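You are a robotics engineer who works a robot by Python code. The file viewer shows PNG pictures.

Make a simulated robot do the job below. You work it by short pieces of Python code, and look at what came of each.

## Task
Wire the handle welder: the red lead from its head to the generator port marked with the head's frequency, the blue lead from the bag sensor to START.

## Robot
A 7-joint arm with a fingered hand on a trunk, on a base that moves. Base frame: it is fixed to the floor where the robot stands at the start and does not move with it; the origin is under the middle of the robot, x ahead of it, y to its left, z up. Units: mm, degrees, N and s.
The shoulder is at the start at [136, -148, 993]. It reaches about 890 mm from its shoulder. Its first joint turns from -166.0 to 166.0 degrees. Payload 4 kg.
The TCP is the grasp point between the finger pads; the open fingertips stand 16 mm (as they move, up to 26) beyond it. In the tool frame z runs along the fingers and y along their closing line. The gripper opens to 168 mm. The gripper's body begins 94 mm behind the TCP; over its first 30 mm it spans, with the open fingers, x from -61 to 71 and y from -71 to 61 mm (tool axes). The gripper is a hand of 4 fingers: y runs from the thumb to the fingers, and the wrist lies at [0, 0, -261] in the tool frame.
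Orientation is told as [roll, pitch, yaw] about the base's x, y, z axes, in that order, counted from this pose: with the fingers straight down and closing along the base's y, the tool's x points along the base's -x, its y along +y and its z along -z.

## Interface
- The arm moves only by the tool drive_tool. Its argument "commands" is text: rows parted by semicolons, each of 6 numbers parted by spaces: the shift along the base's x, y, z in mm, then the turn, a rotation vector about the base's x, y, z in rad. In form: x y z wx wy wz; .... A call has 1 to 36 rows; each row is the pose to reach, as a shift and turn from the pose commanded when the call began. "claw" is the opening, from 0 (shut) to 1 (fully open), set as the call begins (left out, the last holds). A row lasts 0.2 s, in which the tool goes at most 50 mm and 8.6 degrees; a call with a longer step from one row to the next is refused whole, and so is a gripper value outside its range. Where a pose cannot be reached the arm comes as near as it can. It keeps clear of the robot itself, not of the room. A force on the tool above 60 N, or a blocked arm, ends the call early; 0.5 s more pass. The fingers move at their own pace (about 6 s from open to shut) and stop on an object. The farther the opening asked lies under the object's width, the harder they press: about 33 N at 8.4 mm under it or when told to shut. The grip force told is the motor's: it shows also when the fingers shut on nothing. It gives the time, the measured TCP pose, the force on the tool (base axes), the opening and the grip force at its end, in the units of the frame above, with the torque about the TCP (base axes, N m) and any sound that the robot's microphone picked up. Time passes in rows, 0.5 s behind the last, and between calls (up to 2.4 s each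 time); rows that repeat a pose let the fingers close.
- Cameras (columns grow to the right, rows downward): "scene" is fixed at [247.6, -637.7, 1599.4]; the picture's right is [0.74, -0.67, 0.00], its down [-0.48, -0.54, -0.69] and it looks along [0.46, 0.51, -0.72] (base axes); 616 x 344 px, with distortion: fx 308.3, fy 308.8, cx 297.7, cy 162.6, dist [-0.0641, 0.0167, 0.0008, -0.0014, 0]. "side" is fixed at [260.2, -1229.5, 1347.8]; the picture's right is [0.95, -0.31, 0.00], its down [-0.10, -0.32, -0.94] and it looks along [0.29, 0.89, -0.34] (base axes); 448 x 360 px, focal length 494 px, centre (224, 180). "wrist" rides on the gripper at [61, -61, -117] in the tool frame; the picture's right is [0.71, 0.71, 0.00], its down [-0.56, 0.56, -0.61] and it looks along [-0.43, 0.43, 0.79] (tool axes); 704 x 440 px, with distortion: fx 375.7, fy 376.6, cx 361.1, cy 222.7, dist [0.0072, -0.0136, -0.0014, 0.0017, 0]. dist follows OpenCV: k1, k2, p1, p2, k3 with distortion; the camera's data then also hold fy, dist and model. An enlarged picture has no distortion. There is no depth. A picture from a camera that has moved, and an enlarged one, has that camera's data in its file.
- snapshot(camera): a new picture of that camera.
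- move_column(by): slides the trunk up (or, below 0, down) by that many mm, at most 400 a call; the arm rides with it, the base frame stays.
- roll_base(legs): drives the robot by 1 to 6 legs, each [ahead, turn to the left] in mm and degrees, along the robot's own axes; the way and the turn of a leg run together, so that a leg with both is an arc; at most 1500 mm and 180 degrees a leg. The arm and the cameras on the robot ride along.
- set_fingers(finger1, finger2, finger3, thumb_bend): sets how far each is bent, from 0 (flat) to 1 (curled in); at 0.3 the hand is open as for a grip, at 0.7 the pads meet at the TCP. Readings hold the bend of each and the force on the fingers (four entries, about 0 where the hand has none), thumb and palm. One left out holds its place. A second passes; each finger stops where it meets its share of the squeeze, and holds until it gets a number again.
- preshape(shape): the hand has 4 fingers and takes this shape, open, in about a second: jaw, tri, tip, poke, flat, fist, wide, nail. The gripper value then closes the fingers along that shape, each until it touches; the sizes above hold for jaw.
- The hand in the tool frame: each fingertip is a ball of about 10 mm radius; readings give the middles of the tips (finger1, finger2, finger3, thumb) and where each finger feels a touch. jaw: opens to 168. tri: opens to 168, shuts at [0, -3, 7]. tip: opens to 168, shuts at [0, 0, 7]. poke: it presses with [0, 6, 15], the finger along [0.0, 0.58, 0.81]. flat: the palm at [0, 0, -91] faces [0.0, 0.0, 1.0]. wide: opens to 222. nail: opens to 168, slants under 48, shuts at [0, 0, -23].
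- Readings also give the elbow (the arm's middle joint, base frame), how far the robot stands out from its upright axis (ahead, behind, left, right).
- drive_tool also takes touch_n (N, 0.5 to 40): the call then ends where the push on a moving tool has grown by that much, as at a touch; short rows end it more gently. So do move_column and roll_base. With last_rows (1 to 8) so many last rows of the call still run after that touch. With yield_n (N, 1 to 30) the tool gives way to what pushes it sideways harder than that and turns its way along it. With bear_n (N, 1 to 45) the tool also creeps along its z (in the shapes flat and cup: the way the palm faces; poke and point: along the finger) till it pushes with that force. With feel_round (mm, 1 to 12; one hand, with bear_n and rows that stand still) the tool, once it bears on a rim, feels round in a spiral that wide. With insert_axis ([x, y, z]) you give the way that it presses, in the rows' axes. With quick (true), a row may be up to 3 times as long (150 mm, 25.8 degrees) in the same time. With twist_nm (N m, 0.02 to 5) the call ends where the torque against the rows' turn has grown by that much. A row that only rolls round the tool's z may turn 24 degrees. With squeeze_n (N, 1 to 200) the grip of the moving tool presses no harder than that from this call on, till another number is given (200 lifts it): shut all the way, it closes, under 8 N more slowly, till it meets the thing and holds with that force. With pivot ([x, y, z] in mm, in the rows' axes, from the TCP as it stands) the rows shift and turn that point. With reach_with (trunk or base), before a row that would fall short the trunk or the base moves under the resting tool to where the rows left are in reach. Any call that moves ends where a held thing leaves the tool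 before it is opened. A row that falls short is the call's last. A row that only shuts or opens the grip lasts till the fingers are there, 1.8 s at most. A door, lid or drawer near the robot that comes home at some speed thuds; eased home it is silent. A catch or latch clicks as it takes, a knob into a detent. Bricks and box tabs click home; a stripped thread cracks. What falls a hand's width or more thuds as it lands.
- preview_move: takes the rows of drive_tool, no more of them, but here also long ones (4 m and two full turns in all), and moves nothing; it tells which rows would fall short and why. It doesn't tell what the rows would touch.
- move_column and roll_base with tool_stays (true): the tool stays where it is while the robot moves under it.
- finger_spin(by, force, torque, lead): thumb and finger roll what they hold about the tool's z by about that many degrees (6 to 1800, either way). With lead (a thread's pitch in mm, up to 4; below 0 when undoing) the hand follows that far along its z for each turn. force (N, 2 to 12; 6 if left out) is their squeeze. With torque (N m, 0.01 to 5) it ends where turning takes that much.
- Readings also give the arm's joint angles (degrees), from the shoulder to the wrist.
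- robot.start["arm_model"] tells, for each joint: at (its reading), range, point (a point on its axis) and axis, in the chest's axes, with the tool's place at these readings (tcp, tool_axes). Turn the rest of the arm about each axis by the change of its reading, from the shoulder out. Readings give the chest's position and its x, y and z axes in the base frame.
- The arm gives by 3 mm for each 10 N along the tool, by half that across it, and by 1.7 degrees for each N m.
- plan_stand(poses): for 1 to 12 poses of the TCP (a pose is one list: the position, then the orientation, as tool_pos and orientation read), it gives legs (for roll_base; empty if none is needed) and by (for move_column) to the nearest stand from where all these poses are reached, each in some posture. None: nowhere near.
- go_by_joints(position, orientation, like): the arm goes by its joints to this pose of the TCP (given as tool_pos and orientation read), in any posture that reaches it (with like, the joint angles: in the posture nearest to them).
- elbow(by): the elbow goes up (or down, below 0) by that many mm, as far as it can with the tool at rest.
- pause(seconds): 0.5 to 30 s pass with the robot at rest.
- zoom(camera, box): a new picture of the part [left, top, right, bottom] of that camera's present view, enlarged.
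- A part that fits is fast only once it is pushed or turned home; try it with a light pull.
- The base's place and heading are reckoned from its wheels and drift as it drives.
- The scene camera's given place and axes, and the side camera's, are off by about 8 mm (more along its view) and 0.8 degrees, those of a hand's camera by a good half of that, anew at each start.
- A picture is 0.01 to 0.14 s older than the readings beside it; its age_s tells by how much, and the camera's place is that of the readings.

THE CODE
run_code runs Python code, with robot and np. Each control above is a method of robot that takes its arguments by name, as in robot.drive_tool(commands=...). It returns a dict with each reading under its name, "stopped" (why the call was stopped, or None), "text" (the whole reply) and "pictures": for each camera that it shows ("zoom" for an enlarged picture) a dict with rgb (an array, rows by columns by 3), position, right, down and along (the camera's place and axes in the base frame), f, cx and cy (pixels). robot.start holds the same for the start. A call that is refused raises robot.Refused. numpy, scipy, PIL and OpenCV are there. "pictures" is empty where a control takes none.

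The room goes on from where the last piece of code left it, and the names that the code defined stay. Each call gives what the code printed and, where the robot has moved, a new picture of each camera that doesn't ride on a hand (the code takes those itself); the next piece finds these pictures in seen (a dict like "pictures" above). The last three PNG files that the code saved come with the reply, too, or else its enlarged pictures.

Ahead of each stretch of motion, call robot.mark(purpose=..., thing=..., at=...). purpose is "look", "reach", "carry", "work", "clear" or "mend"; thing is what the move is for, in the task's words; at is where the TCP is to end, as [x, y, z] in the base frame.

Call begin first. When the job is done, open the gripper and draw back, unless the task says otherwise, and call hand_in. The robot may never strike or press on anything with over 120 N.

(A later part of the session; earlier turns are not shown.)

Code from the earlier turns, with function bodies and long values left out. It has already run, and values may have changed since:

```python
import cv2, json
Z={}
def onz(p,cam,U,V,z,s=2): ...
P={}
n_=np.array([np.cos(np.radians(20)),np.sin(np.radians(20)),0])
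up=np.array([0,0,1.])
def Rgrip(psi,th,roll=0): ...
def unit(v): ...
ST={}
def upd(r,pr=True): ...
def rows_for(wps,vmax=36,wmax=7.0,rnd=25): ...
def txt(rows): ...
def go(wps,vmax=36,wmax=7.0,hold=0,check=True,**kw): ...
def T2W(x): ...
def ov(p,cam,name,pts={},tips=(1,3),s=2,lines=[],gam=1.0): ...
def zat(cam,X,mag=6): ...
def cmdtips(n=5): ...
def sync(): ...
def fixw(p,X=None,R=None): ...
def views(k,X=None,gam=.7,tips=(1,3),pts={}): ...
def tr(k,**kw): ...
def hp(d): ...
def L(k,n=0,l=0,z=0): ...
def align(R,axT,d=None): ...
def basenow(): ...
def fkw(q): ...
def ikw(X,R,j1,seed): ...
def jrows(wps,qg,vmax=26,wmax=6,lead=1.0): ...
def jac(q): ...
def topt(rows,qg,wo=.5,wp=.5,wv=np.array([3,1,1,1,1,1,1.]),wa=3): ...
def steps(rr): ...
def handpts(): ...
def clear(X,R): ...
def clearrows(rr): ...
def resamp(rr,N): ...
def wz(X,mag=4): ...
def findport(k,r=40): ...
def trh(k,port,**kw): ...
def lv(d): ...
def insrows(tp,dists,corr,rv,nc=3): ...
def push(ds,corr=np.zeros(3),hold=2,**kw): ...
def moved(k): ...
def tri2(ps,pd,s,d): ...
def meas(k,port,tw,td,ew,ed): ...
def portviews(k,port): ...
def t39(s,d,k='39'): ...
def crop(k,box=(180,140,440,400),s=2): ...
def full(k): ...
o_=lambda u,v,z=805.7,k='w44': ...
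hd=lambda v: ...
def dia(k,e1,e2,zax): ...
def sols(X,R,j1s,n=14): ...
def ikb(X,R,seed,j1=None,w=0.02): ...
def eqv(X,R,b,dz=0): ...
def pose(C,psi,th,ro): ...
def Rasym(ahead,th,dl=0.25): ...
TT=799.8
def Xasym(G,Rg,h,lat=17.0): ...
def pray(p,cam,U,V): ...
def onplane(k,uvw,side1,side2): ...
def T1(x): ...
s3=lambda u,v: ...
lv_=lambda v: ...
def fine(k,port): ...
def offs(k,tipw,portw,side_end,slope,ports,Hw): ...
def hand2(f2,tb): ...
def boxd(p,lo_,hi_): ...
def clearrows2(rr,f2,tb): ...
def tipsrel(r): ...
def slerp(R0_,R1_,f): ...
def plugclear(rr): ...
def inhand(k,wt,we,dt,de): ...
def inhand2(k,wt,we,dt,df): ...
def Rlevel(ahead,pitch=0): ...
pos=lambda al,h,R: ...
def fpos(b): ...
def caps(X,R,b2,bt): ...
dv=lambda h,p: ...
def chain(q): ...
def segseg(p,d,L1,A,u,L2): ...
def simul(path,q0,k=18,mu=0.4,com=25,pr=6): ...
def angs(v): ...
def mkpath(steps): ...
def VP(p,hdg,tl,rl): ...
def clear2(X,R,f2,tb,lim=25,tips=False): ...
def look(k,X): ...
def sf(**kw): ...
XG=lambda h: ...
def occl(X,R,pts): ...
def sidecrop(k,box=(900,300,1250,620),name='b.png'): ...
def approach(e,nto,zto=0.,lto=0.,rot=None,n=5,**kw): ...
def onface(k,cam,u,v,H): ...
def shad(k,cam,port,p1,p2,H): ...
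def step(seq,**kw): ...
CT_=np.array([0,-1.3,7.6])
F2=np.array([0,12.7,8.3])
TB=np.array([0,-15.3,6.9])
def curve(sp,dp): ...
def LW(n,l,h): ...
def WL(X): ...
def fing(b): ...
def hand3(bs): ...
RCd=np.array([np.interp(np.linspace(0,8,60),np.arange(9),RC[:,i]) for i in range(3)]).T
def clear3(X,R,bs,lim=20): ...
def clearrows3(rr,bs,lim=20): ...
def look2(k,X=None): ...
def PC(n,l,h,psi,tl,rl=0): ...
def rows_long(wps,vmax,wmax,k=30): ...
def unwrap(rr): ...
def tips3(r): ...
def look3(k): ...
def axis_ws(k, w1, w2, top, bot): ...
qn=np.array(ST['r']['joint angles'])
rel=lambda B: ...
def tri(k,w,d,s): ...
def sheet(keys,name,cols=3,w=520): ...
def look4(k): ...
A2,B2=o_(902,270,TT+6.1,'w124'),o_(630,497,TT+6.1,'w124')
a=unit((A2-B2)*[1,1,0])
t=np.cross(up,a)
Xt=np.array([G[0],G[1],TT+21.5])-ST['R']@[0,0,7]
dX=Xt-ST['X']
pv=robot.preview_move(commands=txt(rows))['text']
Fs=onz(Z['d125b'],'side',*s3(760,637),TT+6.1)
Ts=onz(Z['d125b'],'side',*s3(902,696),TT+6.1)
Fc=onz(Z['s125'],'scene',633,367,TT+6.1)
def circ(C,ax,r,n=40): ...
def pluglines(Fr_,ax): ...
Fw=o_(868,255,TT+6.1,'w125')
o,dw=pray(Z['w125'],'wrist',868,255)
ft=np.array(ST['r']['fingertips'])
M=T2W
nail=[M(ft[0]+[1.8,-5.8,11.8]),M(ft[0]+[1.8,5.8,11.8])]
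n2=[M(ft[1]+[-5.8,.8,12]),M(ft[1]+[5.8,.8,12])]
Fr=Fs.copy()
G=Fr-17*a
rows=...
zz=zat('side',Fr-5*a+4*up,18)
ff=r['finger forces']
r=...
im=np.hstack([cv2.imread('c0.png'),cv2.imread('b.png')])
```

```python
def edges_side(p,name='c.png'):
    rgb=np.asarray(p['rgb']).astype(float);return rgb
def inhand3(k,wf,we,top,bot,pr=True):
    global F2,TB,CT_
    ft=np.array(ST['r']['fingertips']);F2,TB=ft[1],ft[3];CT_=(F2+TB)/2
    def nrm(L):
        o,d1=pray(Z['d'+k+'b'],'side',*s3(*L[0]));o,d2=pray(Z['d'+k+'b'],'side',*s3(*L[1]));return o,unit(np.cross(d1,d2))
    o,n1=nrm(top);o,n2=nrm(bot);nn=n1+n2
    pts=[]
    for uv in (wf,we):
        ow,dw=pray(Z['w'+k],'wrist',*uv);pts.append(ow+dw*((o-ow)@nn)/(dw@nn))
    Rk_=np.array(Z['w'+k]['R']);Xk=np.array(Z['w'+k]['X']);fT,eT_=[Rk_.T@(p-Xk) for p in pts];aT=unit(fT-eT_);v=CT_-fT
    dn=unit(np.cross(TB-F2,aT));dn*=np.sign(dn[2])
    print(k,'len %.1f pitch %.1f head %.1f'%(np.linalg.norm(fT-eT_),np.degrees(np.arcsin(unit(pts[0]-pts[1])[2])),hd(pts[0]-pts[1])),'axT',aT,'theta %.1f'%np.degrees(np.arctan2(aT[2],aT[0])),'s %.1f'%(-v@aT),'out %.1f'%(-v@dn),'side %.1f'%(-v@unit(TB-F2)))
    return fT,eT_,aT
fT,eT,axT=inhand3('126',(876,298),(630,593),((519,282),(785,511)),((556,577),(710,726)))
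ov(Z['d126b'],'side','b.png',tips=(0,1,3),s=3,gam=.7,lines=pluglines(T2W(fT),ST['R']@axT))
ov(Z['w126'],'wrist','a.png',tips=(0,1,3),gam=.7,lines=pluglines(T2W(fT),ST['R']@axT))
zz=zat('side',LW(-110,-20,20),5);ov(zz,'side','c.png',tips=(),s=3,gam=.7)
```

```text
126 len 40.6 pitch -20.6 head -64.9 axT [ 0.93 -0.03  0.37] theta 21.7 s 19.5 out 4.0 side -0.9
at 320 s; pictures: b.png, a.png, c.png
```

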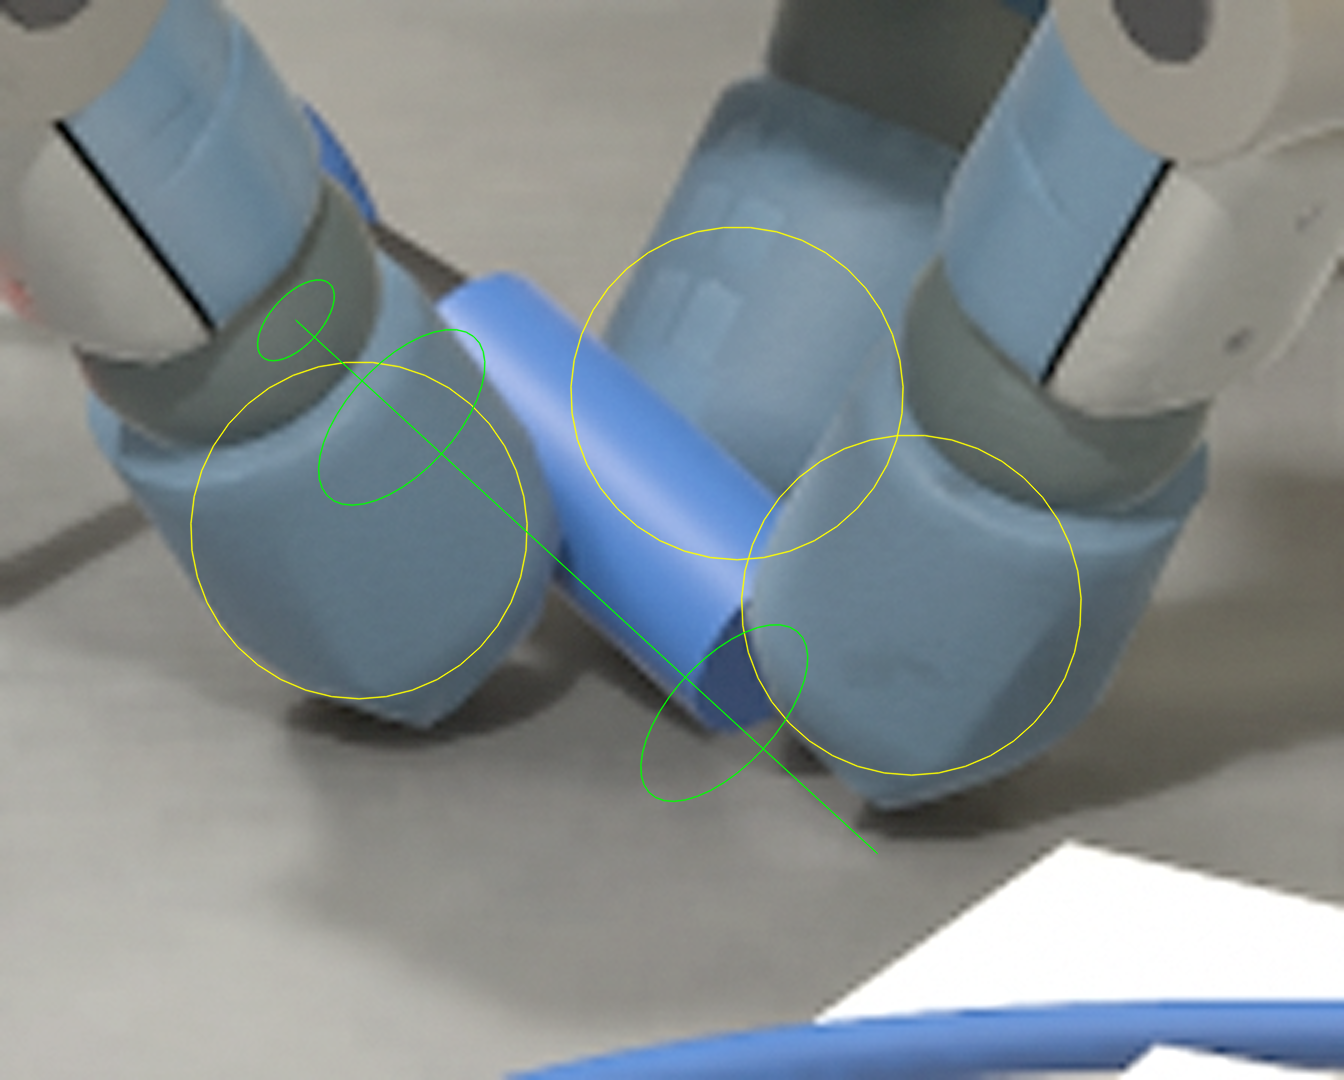

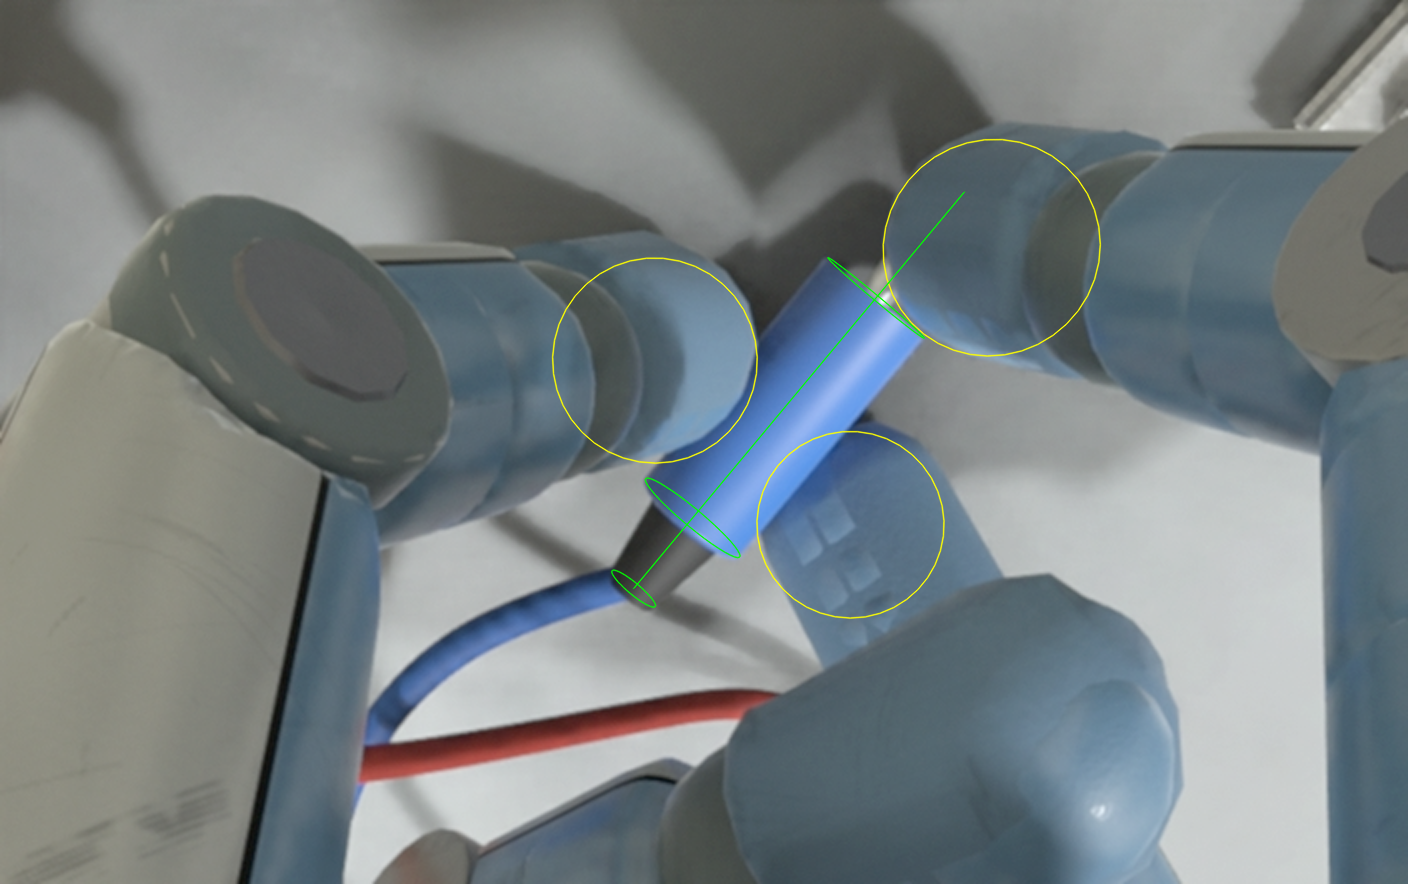

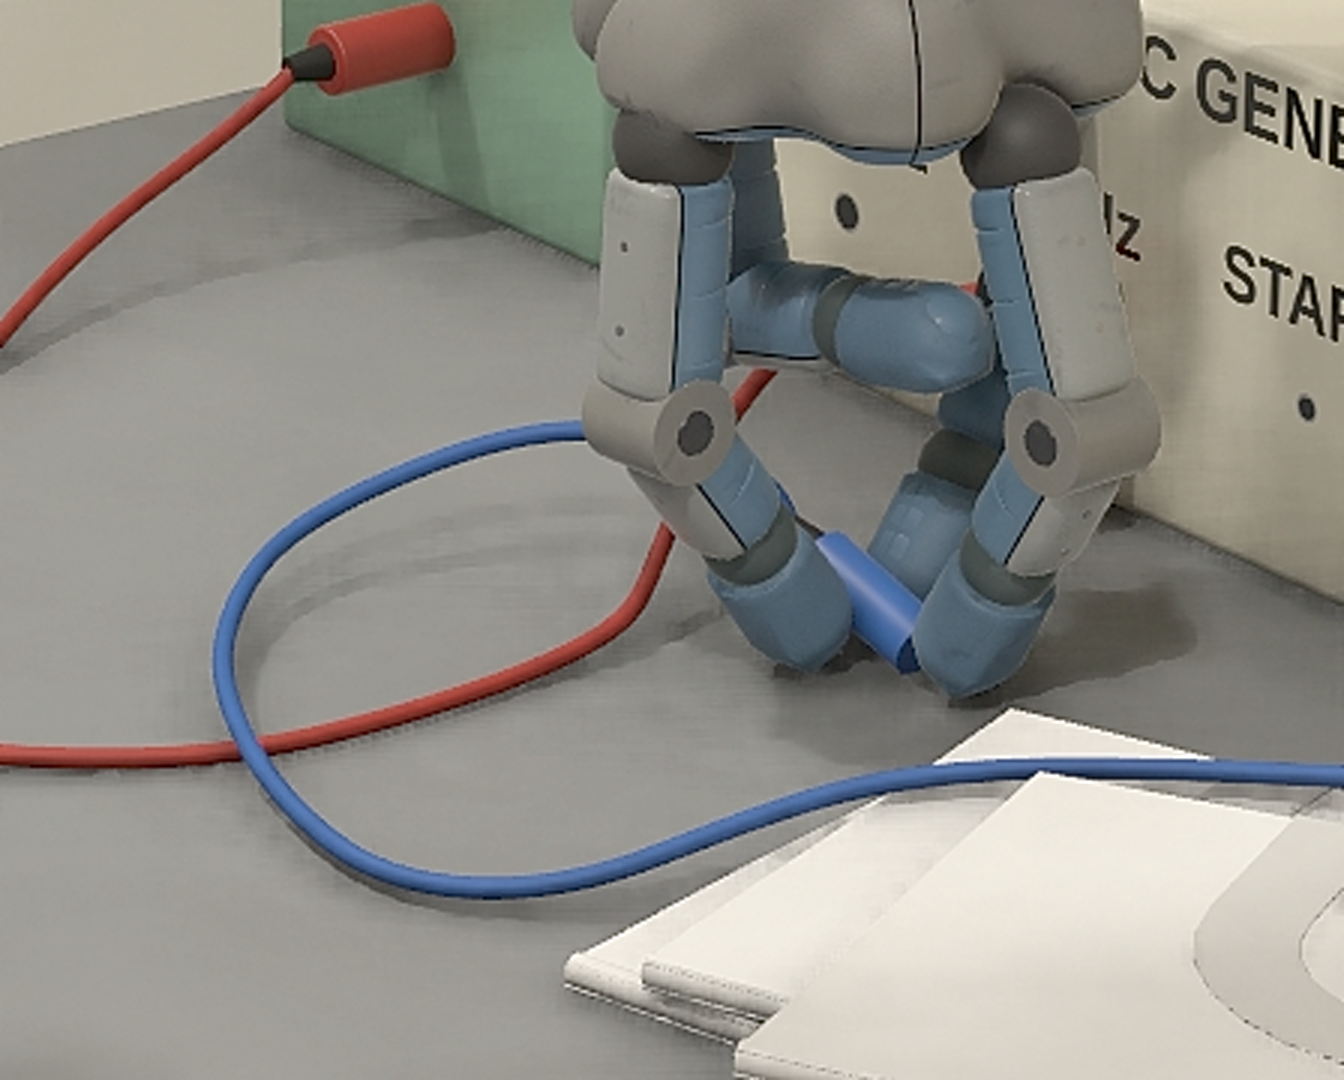

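```python
def inhand3(k,wf,we,top,bot,draw=True):
    global F2,TB,CT_
    ft=np.array(ST['r']['fingertips']);F2,TB=ft[1],ft[3];CT_=(F2+TB)/2
    f=lambda L,x:L[0][1]+(x-L[0][0])*(L[1][1]-L[0][1])/(L[1][0]-L[0][0])
    xs=(min(top[0][0],bot[0][0]),max(top[1][0],bot[1][0]));p1,p2=[(x_,(f(top,x_)+f(bot,x_))/2) for x_ in xs]
    keep=Z['d'+k];Z['d'+k]=Z['d'+k+'b'];pts=[onplane(k,uv,s3(*p1),s3(*p2)) for uv in (wf,we)];Z['d'+k]=keep
    Rk_=np.array(Z['w'+k]['R']);Xk=np.array(Z['w'+k]['X']);fT,eT_=[Rk_.T@(p-Xk) for p in pts];aT=unit(fT-eT_);v=CT_-fT
    dn=unit(np.cross(TB-F2,aT));dn*=np.sign(dn[2])
    print(k,'len %.1f pitch %.1f head %.1f'%(np.linalg.norm(fT-eT_),np.degrees(np.arcsin(unit(pts[0]-pts[1])[2])),hd(pts[0]-pts[1])),'axT',aT,'theta %.1f'%np.degrees(np.arctan2(aT[2],aT[0])),'s %.1f'%(-v@aT),'out %.1f'%(-v@dn),'side %.1f'%(-v@unit(TB-F2)),'front h %.1f'%(pts[0][2]-TT))
    if draw:
        ov(Z['d'+k+'b'],'side','b.png',tips=(0,1,3),s=3,gam=.7,lines=pluglines(pts[0],Rk_@aT))
    return fT,eT_,aT
fT,eT,axT=inhand3('126',(876,298),(633,590),((525,282),(780,500)),((556,580),(708,724)))
```

```text
126 len 38.8 pitch -20.4 head -64.7 axT [ 0.93 -0.03  0.37] theta 21.5 s 19.2 out -0.7 side 1.7 front h 5.9
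at 320 s; pictures: b.png
```

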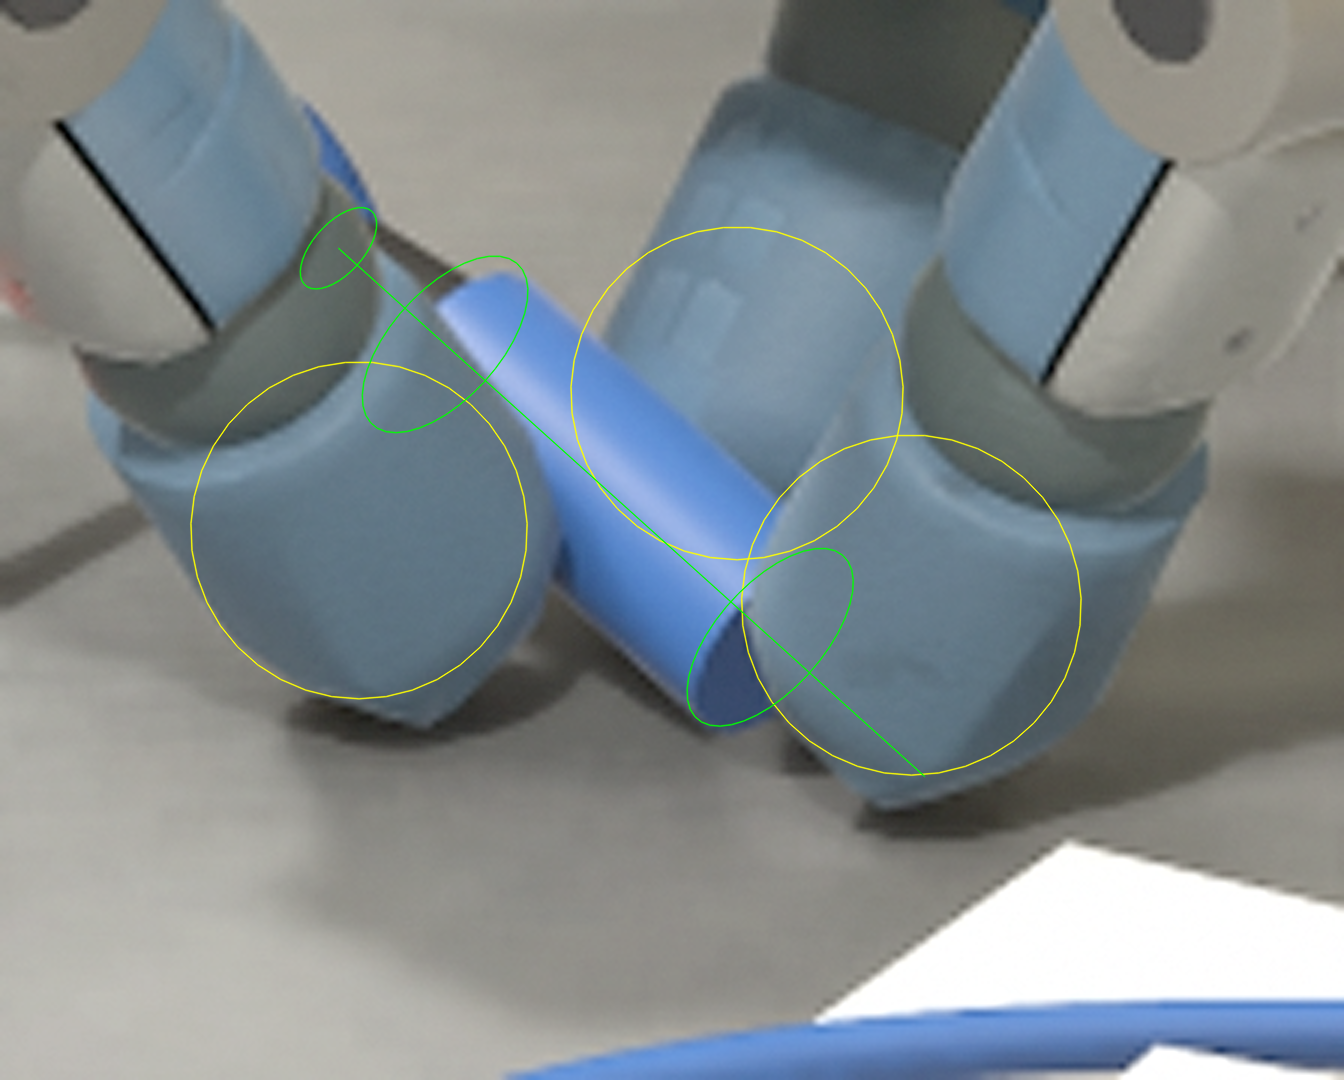

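```python
r=sf(finger2=0.685,thumb_bend=0.690)
ff=r['finger forces']
if min(ff[1],ff[4])>2.5: r=sf(finger1=0.55)
look4('127')
tipT=fT+14*axT
for rl in (0,-8,-12,-16):
    for nu in (10,13,16):
        d_=n_*np.cos(np.radians(nu))+up*np.sin(np.radians(nu));Ri=align(Rgrip(20,21.5+nu,rl),axT,d_);Xi=P['start']+2*n_-Ri@tipT
        print(rl,nu,clear3(Xi,Ri,(0,.68,1,.68)))
```

```text
{'finger2': 0.685, 'thumb_bend': 0.69} t 321.3 bend [0.6, 0.67, 1.0, 0.68] F [0.2, 7.4, 0.0, 0.0, 7.0, 0.0] f2 [ 0.  15.   8.1] th [ -0.6 -11.4   5.6] f3 [ 23.3   0.2 -52.7] dist 26.5 ['touch: [-, [-0.8, 9.0, 8.4], -, [-0.1, -5.1, 6.6]]']
{'finger1': 0.55} t 322.5 bend [0.55, 0.67, 1.0, 0.69] F [0.1, 1.7, 0.1, 0.0, 1.7, 0.0] f2 [ 0.9 16.3  8.2] th [ -0.3 -12.5   7.6] f3 [ 23.3   0.2 -52.7] dist 28.8 ['touch: [-, [-0.2, 7.6, 8.0], -, [-0.3, -4.3, 7.3]]']
0 10 {'gen': (-2.2, 'f1tip')}
0 13 {'gen': (1.1, 'f1tip')}
0 16 {'gen': (4.1, 'f1tip')}
-8 10 {'gen': (-2.3, 'f1tip'), 'redplug': (18.3, 'th')}
-8 13 {'gen': (0.9, 'f1tip'), 'redplug': (17.2, 'th'), 'redcord': (18.3, 'thhub')}
-8 16 {'gen': (4.0, 'f1tip'), 'redplug': (16.2, 'th'), 'redcord': (16.4, 'thhub')}
-12 10 {'gen': (-2.9, 'f1tip'), 'redplug': (14.4, 'th'), 'redcord': (16.1, 'th')}
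-12 13 {'gen': (0.4, 'f1tip'), 'redplug': (13.4, 'th'), 'redcord': (14.4, 'thhub')}
-12 16 {'gen': (3.5, 'f1tip'), 'table': (19.3, 'th'), 'redplug': (12.5, 'th'), 'redcord': (12.7, 'thhub')}
-16 10 {'gen': (-3.7, 'f1tip'), 'redplug': (10.6, 'th'), 'redcord': (11.4, 'th')}
-16 13 {'gen': (-0.4, 'f1tip'), 'table': (19.8, 'th'), 'redplug': (9.5, 'th'), 'redcord': (10.0, 'th')}
-16 16 {'gen': (2.7, 'f1tip'), 'table': (18.1, 'th'), 'redplug': (8.6, 'th'), 'redcord': (8.8, 'th')}
at 322 s; pictures: scene, side, a.png, c.png, b.png
```

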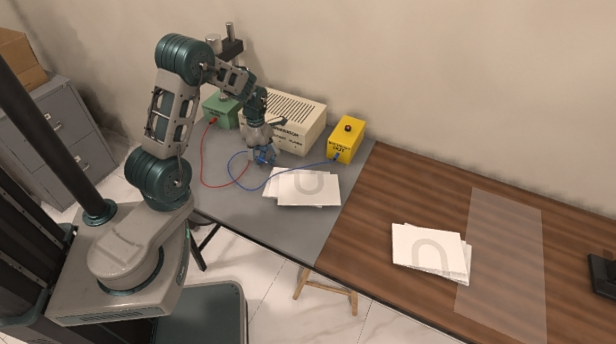

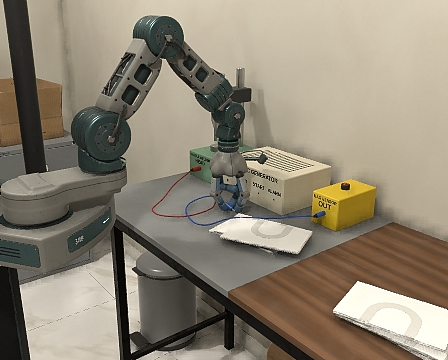

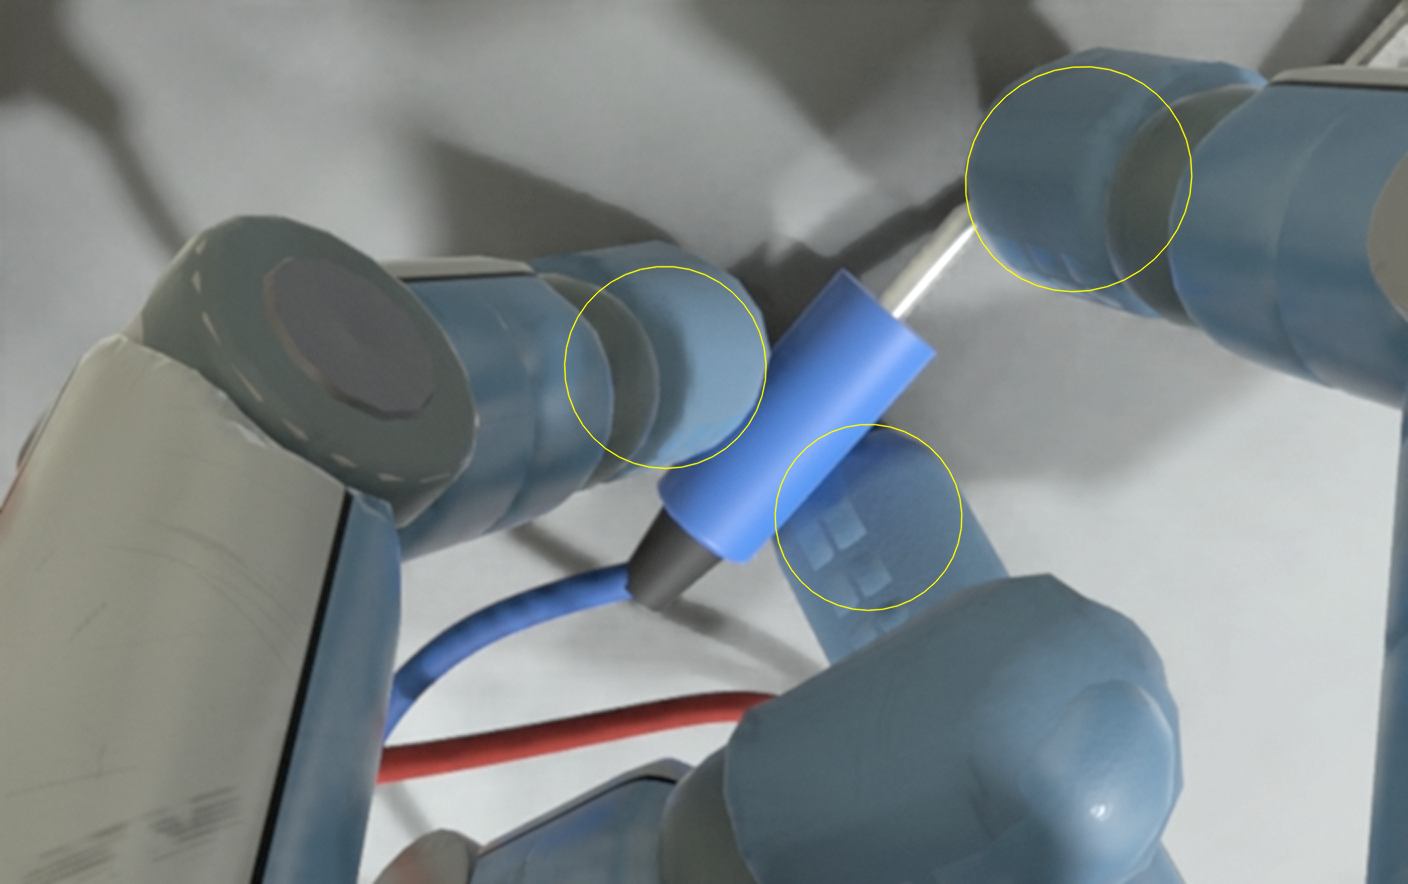

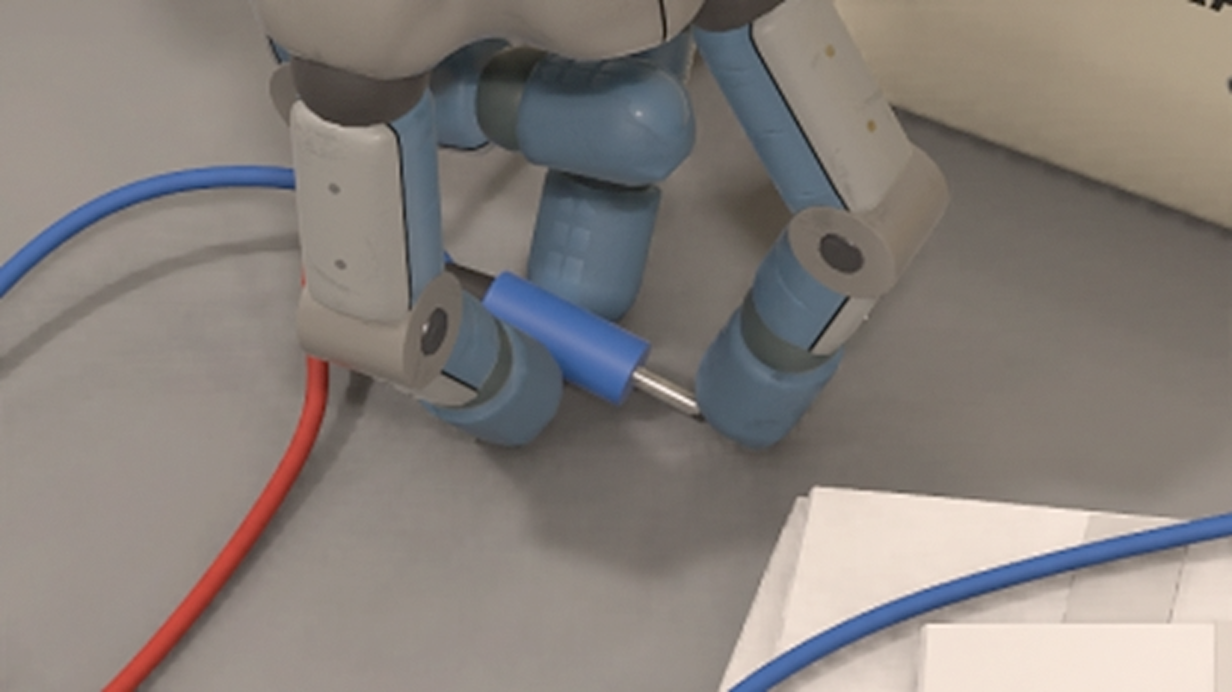

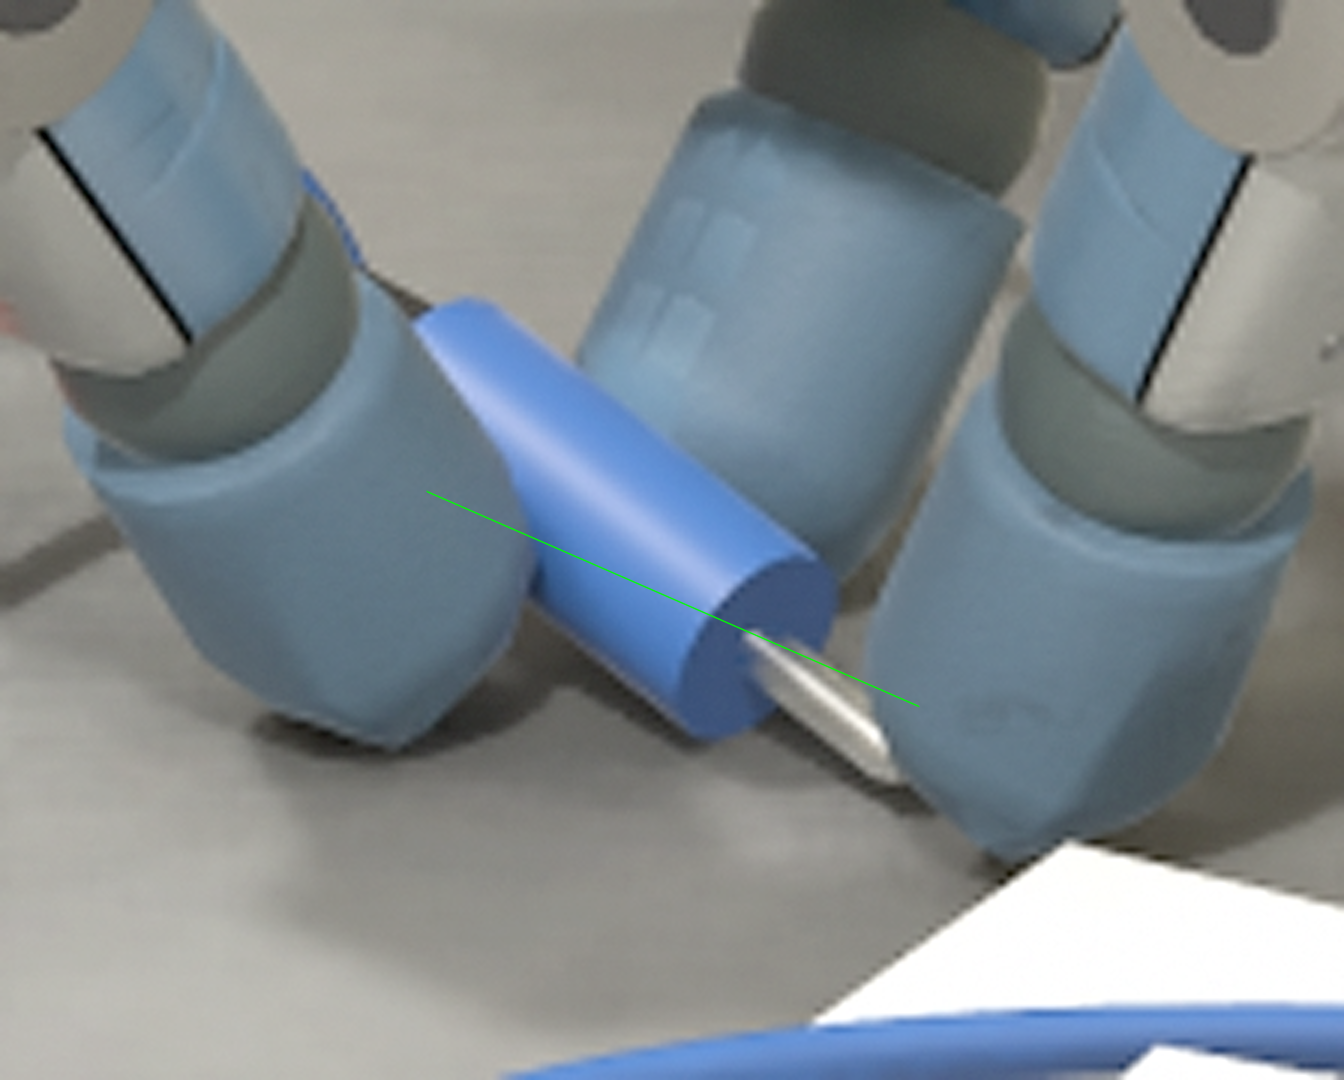

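```python
fT,eT,axT=inhand3('127',(889,310),(645,592),((495,308),(815,562)),((537,600),(690,733)))
for (nn,ll,ps) in ((-80,-86,-60),(-80,-84,-52),(-82,-82,-45),(-84,-80,-35)):
    wps=[PC(-87,-58,24,-80,7),PC((nn-87)/2,(ll-62)/2,25,(ps*2-80)/3,26),PC(nn,ll,14,ps,45)]
    rr=rows_for(wps,10,5);pv=robot.preview_move(commands=txt(rr))['text'].split('\n')[0]
    print(ps,len(rr),pv[:150],clearrows3(rr,(.55,.68,1,.68)))
    print('   ',[np.round(ikb(*wps[-1],qn,j1=j)[0]) for j in (-50,-15)],clear3(*wps[-1],(0,.68,1,.68)),clear3(*wps[-1],(0.3,.68,1,.68)))
print(np.round(np.array([WL(p) for p in RCd[::max(1,len(RCd)//14)]])))
```

```text
127 len 38.7 pitch -17.7 head -64.6 axT [ 0.95 -0.03  0.32] theta 18.8 s 18.4 out -0.9 side 0.1 front h 5.9
-60 13 every row is in reach {'bags': (8.0, 'f2', 12), 'table': (7.3, 'f2', 12), 'redcord': (1.6, 'f3hub', 12), 'redplug': (13.3, 'thhub', 11)}
    [array([-50., -37.,  39., 128.,  46.,  10., 172.]), array([-15., -81.,  48., 107.,  50.,  25., 168.])] {'bags': (8.0, 'f2'), 'table': (7.3, 'f2'), 'redplug': (13.5, 'thhub'), 'redcord': (1.6, 'f3hub')} {'bags': (8.0, 'f2'), 'table': (7.3, 'f2'), 'redplug': (13.5, 'thhub'), 'redcord': (1.6, 'f3hub')}
-52 14 every row is in reach {'bags': (7.8, 'f2', 13), 'table': (7.3, 'f2', 13), 'redcord': (3.9, 'f3hub', 13), 'redplug': (15.6, 'thhub', 10)}
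    [array([-50., -37.,  37., 134.,  45.,   1., 169.]), array([-15., -82.,  44., 114.,  48.,  17., 167.])] {'bags': (7.8, 'f2'), 'table': (7.3, 'f2'), 'redplug': (17.0, 'thhub'), 'redcord': (3.9, 'f3hub')} {'bags': (7.8, 'f2'), 'table': (7.3, 'f2'), 'redplug': (17.0, 'thhub'), 'redcord': (3.9, 'f3hub')}
-45 15 every row is in reach {'bags': (7.1, 'f2', 14), 'table': (7.3, 'f2', 14), 'redcord': (7.6, 'f3hub', 14), 'redplug': (19.4, 'thhub', 9)}
    [array([-50., -36.,  35., 140.,  44.,  -7., 167.]), array([-15., -82.,  42., 121.,  46.,  10., 165.])] {'bags': (7.1, 'f2'), 'table': (7.3, 'f2'), 'redcord': (7.6, 'f3hub')} {'bags': (7.1, 'f2'), 'table': (7.3, 'f2'), 'redcord': (7.6, 'f3hub')}
-35 16 every row is in reach {'bags': (5.4, 'f2', 15), 'table': (7.3, 'f2', 15), 'redcord': (4.2, 'thhub', 15)}
    [array([-50., -33.,  34., 147.,  42., -19., 161.]), array([-15., -81.,  38., 129.,  43.,  -1., 162.])] {'gen': (15.5, 'f1tip'), 'bags': (5.4, 'f2'), 'table': (7.3, 'f2'), 'redcord': (4.2, 'thhub')} {'gen': (19.6, 'f1tip'), 'bags': (5.4, 'f2'), 'table': (7.3, 'f2'), 'redcord': (4.2, 'thhub')}
[[ -40.   -0.   40.]
 [ -47.    4.   41.]
 [ -55.    8.   41.]
 [ -64.    5.   39.]
 [ -73.    2.   35.]
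 [ -82.   -5.   30.]
 [ -91.  -11.   24.]
 [ -99.  -18.   18.]
 [-107.  -23.   12.]
 [-114.  -28.    6.]
 [-127.  -32.    5.]
 [-140.  -36.    4.]
 [-156.  -37.    3.]
 [-172.  -37.    3.]
 [-190.  -33.    2.]]
at 322 s; pictures: scene, side, b.png
```

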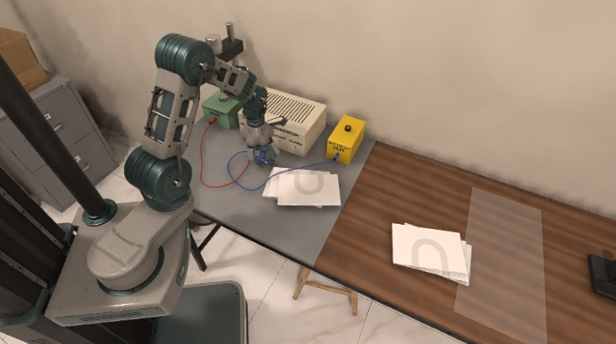

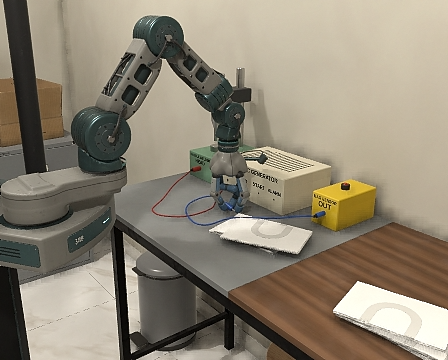

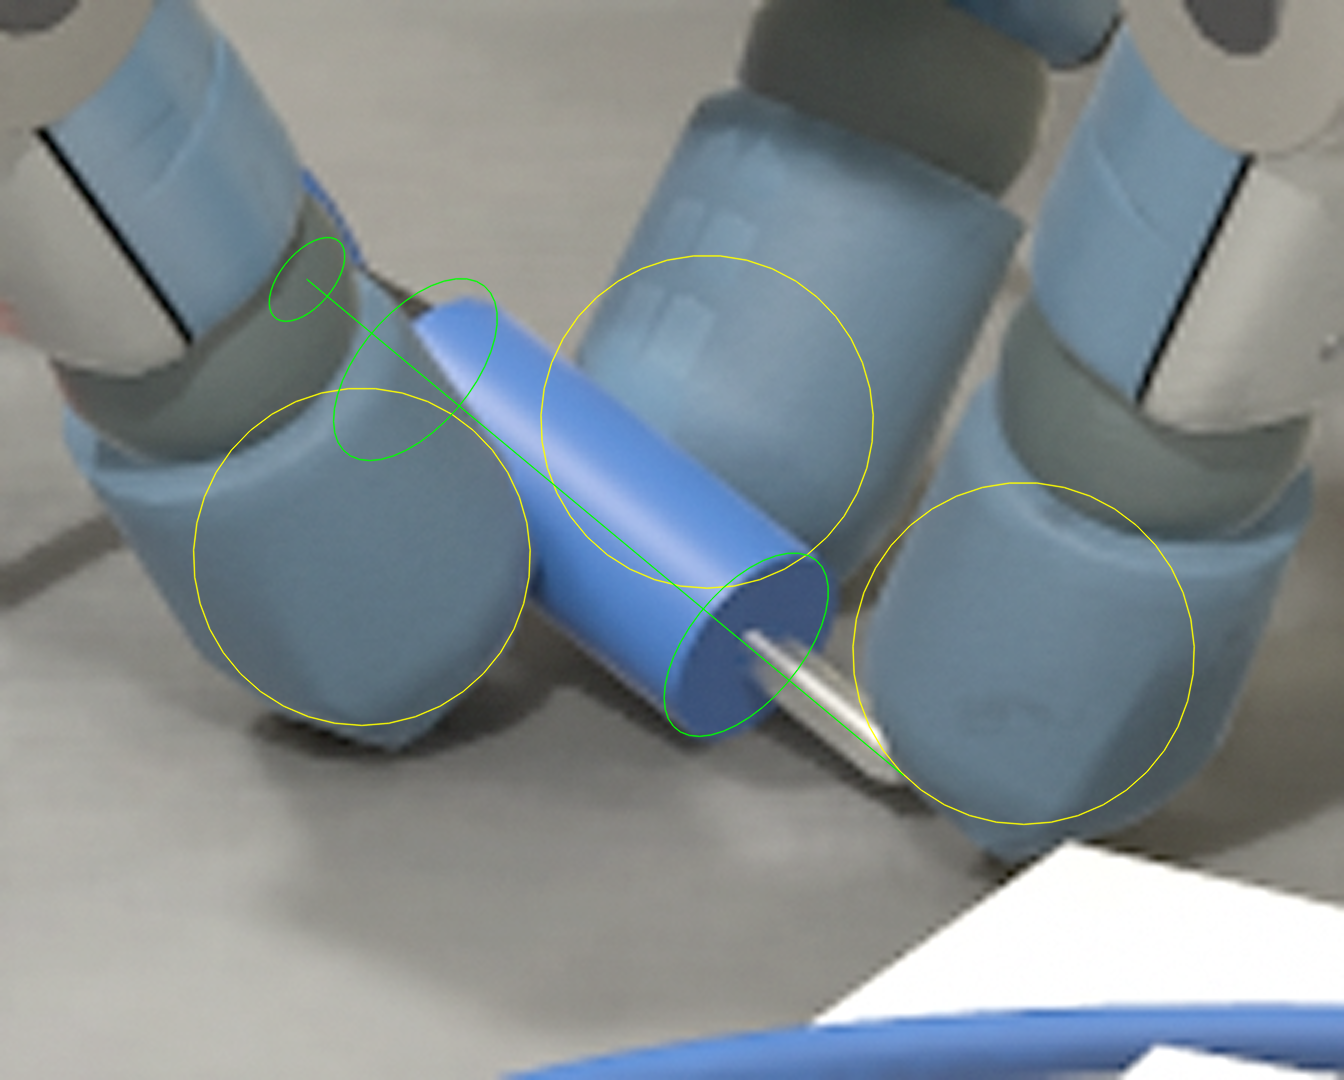

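```python
r=sf(finger2=0.685,thumb_bend=0.690)
assert min(r['finger forces'][1],r['finger forces'][4])>3
wps=[PC(-87,-58,23,-81,6),PC(-85,-70,24,-57,25),PC(-82,-80,14.5,-45,43)]
robot.mark(purpose='carry',thing='blue lead, free plug',at=[float(v) for v in wps[-1][0]])
r=go(wps,vmax=10,wmax=5);sync()
def look5(k):
    C=T2W([8,0,10]);look(k,C);Z['d'+k+'b']=zat('side',C,16);ov(Z['d'+k+'b'],'side','b.png',tips=(),s=3,gam=.7)
    zz=zat('side',C-15*n_+15*up,5);ov(zz,'side','c.png',tips=(),s=3,gam=.7)
look5('128')
```

```text
{'finger2': 0.685, 'thumb_bend': 0.69} t 323.4 bend [0.55, 0.65, 1.0, 0.71] F [0.0, 7.2, 0.0, 0.0, 7.1, 0.1] f2 [-1.2 17.3  7.3] th [ 0.4 -8.5  6.6] f3 [ 23.3   0.2 -52.7] dist 25.9 ['touch: [-, [0.0, 10.7, 6.4], -, [0.1, -1.0, 6.8]]']
t: 326.8 | tool_pos: [697.8, -6.7, 820.2] | orientation: [-0.1, 42.5, 154.8] | wrist_force: [-0.5, 0.4, -0.6] | ft_torque: [0.02, -0.01, 0.02] | opening: 26.6 | grasp_force: 7.1 | bend: [0.55, 0.65, 1.0, 0.71] | finger forces: [0.1, 7.1, 0.0, 0.0, 7.2, 0.0] | fingertips: [[40.9, -0.1, 7.1], [0.0, 19.1, 7.2], [23.3, 0.2, -52.7], [0.4, -8.5, 6.6]] | touch: [-, [-0.9, 12.6, 6.6], -, [0.2, -1.9, 6.7]] | joint angles: [-64.1, -10.5, 31.8, 141.5, 38.5, -11.8, 156.3] | joints allow a turn about the tool's z of: [20.0, -330.0] | robot x, y, heading: [132.4, -90.2, -35.1] | chest position: [131.3, -91.4, 1072.3] | stops so far: 1
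at 327 s; pictures: scene, side, a.png, b.png, c.png
```

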